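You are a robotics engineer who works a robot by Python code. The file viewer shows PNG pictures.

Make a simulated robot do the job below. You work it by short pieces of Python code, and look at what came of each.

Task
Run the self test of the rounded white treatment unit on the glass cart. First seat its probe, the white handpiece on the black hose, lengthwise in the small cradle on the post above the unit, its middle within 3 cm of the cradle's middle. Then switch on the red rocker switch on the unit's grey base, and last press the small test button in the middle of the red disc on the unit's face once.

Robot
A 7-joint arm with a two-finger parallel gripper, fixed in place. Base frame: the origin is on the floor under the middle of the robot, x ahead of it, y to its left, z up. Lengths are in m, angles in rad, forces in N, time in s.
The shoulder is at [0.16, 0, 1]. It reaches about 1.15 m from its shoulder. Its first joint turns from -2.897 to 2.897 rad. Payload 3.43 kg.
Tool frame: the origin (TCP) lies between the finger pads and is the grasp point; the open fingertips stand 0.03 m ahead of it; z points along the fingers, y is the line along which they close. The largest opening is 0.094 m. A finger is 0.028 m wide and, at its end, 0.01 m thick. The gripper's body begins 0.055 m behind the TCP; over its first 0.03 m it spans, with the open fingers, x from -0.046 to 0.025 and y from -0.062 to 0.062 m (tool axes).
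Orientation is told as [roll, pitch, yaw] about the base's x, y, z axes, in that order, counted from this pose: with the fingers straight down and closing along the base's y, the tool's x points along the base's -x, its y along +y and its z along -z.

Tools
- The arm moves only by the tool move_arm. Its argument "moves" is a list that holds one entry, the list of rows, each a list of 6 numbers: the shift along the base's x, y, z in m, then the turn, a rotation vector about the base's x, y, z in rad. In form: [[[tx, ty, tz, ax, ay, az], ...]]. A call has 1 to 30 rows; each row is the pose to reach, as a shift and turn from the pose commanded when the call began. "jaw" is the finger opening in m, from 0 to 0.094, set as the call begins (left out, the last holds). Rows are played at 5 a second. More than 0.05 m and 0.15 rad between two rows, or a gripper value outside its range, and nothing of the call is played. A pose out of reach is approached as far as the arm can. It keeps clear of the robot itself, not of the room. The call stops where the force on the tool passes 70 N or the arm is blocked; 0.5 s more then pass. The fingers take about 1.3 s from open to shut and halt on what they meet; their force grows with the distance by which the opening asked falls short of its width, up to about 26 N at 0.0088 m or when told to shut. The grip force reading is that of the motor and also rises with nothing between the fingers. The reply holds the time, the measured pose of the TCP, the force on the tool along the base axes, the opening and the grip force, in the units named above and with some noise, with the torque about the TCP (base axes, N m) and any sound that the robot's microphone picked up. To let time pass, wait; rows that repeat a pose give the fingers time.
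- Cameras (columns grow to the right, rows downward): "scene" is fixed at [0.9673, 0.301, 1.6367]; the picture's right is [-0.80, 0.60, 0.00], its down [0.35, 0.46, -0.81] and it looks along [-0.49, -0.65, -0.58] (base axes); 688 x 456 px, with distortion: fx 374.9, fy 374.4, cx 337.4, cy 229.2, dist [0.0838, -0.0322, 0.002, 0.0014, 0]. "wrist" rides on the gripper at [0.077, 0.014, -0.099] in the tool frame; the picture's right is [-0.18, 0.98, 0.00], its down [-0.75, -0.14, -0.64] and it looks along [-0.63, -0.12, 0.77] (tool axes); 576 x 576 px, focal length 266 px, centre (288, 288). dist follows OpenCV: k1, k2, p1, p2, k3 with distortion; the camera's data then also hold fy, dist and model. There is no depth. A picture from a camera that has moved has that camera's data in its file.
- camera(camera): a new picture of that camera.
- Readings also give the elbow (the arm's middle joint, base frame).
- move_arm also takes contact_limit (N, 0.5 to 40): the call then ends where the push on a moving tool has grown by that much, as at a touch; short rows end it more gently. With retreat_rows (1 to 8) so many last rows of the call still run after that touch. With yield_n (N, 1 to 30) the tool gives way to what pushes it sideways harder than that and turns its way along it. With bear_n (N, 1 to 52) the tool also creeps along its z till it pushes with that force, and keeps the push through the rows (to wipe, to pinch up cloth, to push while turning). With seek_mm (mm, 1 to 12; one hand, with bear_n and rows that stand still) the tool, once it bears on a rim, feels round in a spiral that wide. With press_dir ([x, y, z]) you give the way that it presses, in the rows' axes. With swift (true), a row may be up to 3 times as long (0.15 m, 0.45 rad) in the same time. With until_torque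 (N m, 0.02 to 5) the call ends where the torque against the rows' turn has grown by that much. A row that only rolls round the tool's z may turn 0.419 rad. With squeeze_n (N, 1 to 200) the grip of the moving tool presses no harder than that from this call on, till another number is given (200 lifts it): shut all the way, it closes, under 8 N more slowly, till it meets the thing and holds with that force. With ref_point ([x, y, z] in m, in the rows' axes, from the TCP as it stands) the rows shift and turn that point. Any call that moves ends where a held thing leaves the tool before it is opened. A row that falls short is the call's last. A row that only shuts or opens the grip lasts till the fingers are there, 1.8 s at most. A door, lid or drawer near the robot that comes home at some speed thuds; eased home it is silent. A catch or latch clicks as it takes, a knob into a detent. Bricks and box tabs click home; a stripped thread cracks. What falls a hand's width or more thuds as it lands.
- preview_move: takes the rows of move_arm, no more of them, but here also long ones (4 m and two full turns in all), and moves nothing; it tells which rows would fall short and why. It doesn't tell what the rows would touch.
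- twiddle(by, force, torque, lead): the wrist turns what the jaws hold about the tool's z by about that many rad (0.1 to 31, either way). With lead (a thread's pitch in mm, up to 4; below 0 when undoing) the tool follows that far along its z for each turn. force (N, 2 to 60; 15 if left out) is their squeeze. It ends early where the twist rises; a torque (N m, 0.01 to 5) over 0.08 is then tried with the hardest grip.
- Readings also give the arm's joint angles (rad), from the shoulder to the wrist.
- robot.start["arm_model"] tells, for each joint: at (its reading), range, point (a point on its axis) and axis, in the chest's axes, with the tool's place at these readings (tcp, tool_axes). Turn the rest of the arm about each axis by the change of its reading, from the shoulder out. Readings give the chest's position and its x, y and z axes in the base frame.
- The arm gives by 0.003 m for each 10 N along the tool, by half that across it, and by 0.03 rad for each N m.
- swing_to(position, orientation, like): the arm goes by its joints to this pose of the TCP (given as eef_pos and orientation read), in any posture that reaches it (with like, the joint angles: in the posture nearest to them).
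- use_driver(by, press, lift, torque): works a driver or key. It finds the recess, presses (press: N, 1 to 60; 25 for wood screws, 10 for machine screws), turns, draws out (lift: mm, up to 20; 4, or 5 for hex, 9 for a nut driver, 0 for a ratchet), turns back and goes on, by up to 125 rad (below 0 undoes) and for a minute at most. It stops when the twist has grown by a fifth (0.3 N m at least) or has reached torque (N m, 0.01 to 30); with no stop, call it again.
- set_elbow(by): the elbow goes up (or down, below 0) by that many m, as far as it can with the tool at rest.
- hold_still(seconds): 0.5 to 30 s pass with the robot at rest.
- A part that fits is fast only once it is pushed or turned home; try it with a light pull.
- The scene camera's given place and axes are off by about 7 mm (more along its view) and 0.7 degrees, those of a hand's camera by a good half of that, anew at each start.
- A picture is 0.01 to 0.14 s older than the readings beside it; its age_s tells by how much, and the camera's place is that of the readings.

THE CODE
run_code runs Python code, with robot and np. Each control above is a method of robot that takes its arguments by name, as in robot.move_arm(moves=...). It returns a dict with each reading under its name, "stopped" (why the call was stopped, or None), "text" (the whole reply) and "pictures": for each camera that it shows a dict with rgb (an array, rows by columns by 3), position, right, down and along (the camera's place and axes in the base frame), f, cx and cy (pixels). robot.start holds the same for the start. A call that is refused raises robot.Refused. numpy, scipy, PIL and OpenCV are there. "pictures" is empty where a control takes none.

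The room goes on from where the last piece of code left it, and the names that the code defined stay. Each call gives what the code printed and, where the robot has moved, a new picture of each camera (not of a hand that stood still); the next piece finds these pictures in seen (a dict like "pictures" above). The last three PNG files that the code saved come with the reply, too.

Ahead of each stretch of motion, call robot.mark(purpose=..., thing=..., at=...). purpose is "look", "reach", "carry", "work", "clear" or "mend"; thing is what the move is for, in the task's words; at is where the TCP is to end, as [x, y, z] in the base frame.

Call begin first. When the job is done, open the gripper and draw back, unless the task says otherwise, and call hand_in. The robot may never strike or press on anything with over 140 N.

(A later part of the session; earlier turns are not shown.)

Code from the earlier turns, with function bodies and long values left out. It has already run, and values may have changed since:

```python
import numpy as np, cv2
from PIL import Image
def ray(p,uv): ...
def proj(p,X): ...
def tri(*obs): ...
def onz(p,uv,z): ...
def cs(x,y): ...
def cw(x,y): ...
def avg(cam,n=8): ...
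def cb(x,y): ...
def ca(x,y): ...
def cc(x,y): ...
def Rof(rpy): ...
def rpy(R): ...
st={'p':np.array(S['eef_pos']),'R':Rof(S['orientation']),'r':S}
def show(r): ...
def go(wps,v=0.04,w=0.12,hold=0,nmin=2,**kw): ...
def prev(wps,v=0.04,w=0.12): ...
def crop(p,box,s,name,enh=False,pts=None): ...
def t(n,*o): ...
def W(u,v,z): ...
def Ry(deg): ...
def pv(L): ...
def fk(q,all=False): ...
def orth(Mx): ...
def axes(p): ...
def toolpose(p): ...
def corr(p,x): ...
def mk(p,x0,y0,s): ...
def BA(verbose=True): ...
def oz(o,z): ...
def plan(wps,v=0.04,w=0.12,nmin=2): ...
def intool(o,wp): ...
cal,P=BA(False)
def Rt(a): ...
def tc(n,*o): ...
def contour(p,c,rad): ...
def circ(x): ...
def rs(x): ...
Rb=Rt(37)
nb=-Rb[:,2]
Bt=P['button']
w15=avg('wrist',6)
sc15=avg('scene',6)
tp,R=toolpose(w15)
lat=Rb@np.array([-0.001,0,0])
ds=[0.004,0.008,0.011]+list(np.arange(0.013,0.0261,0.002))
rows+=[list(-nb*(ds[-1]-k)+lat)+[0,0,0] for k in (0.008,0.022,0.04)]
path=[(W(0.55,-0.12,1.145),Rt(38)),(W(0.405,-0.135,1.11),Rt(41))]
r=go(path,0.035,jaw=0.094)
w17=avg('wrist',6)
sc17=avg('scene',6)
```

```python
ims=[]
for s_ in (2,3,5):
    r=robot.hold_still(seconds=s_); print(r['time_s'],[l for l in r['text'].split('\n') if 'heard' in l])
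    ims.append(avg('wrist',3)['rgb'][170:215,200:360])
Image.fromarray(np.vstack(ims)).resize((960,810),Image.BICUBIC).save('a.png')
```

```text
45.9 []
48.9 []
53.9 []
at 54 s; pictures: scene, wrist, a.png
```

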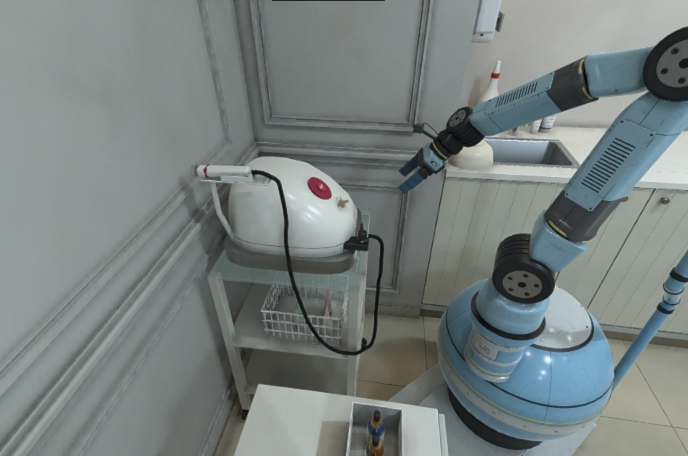

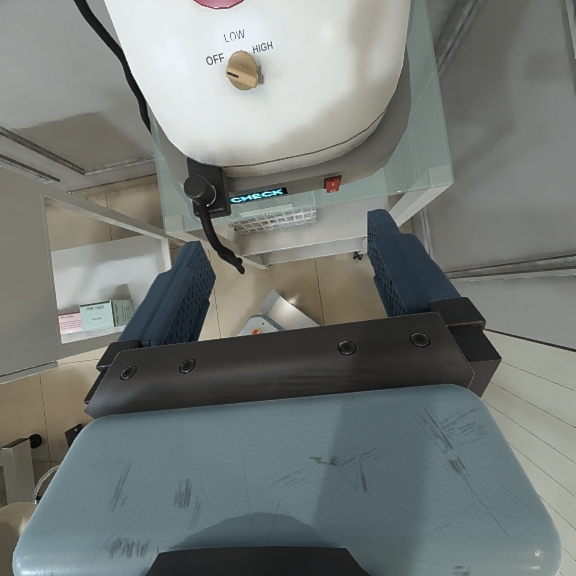

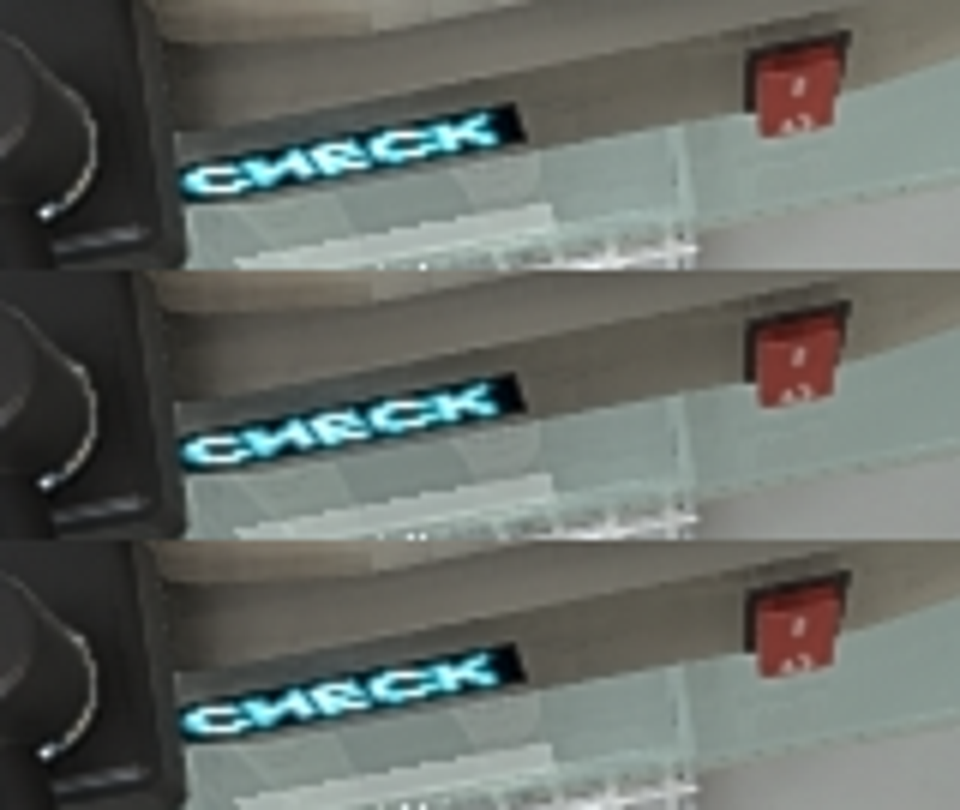

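Request:
hand_in()

```text
Handed in.
```

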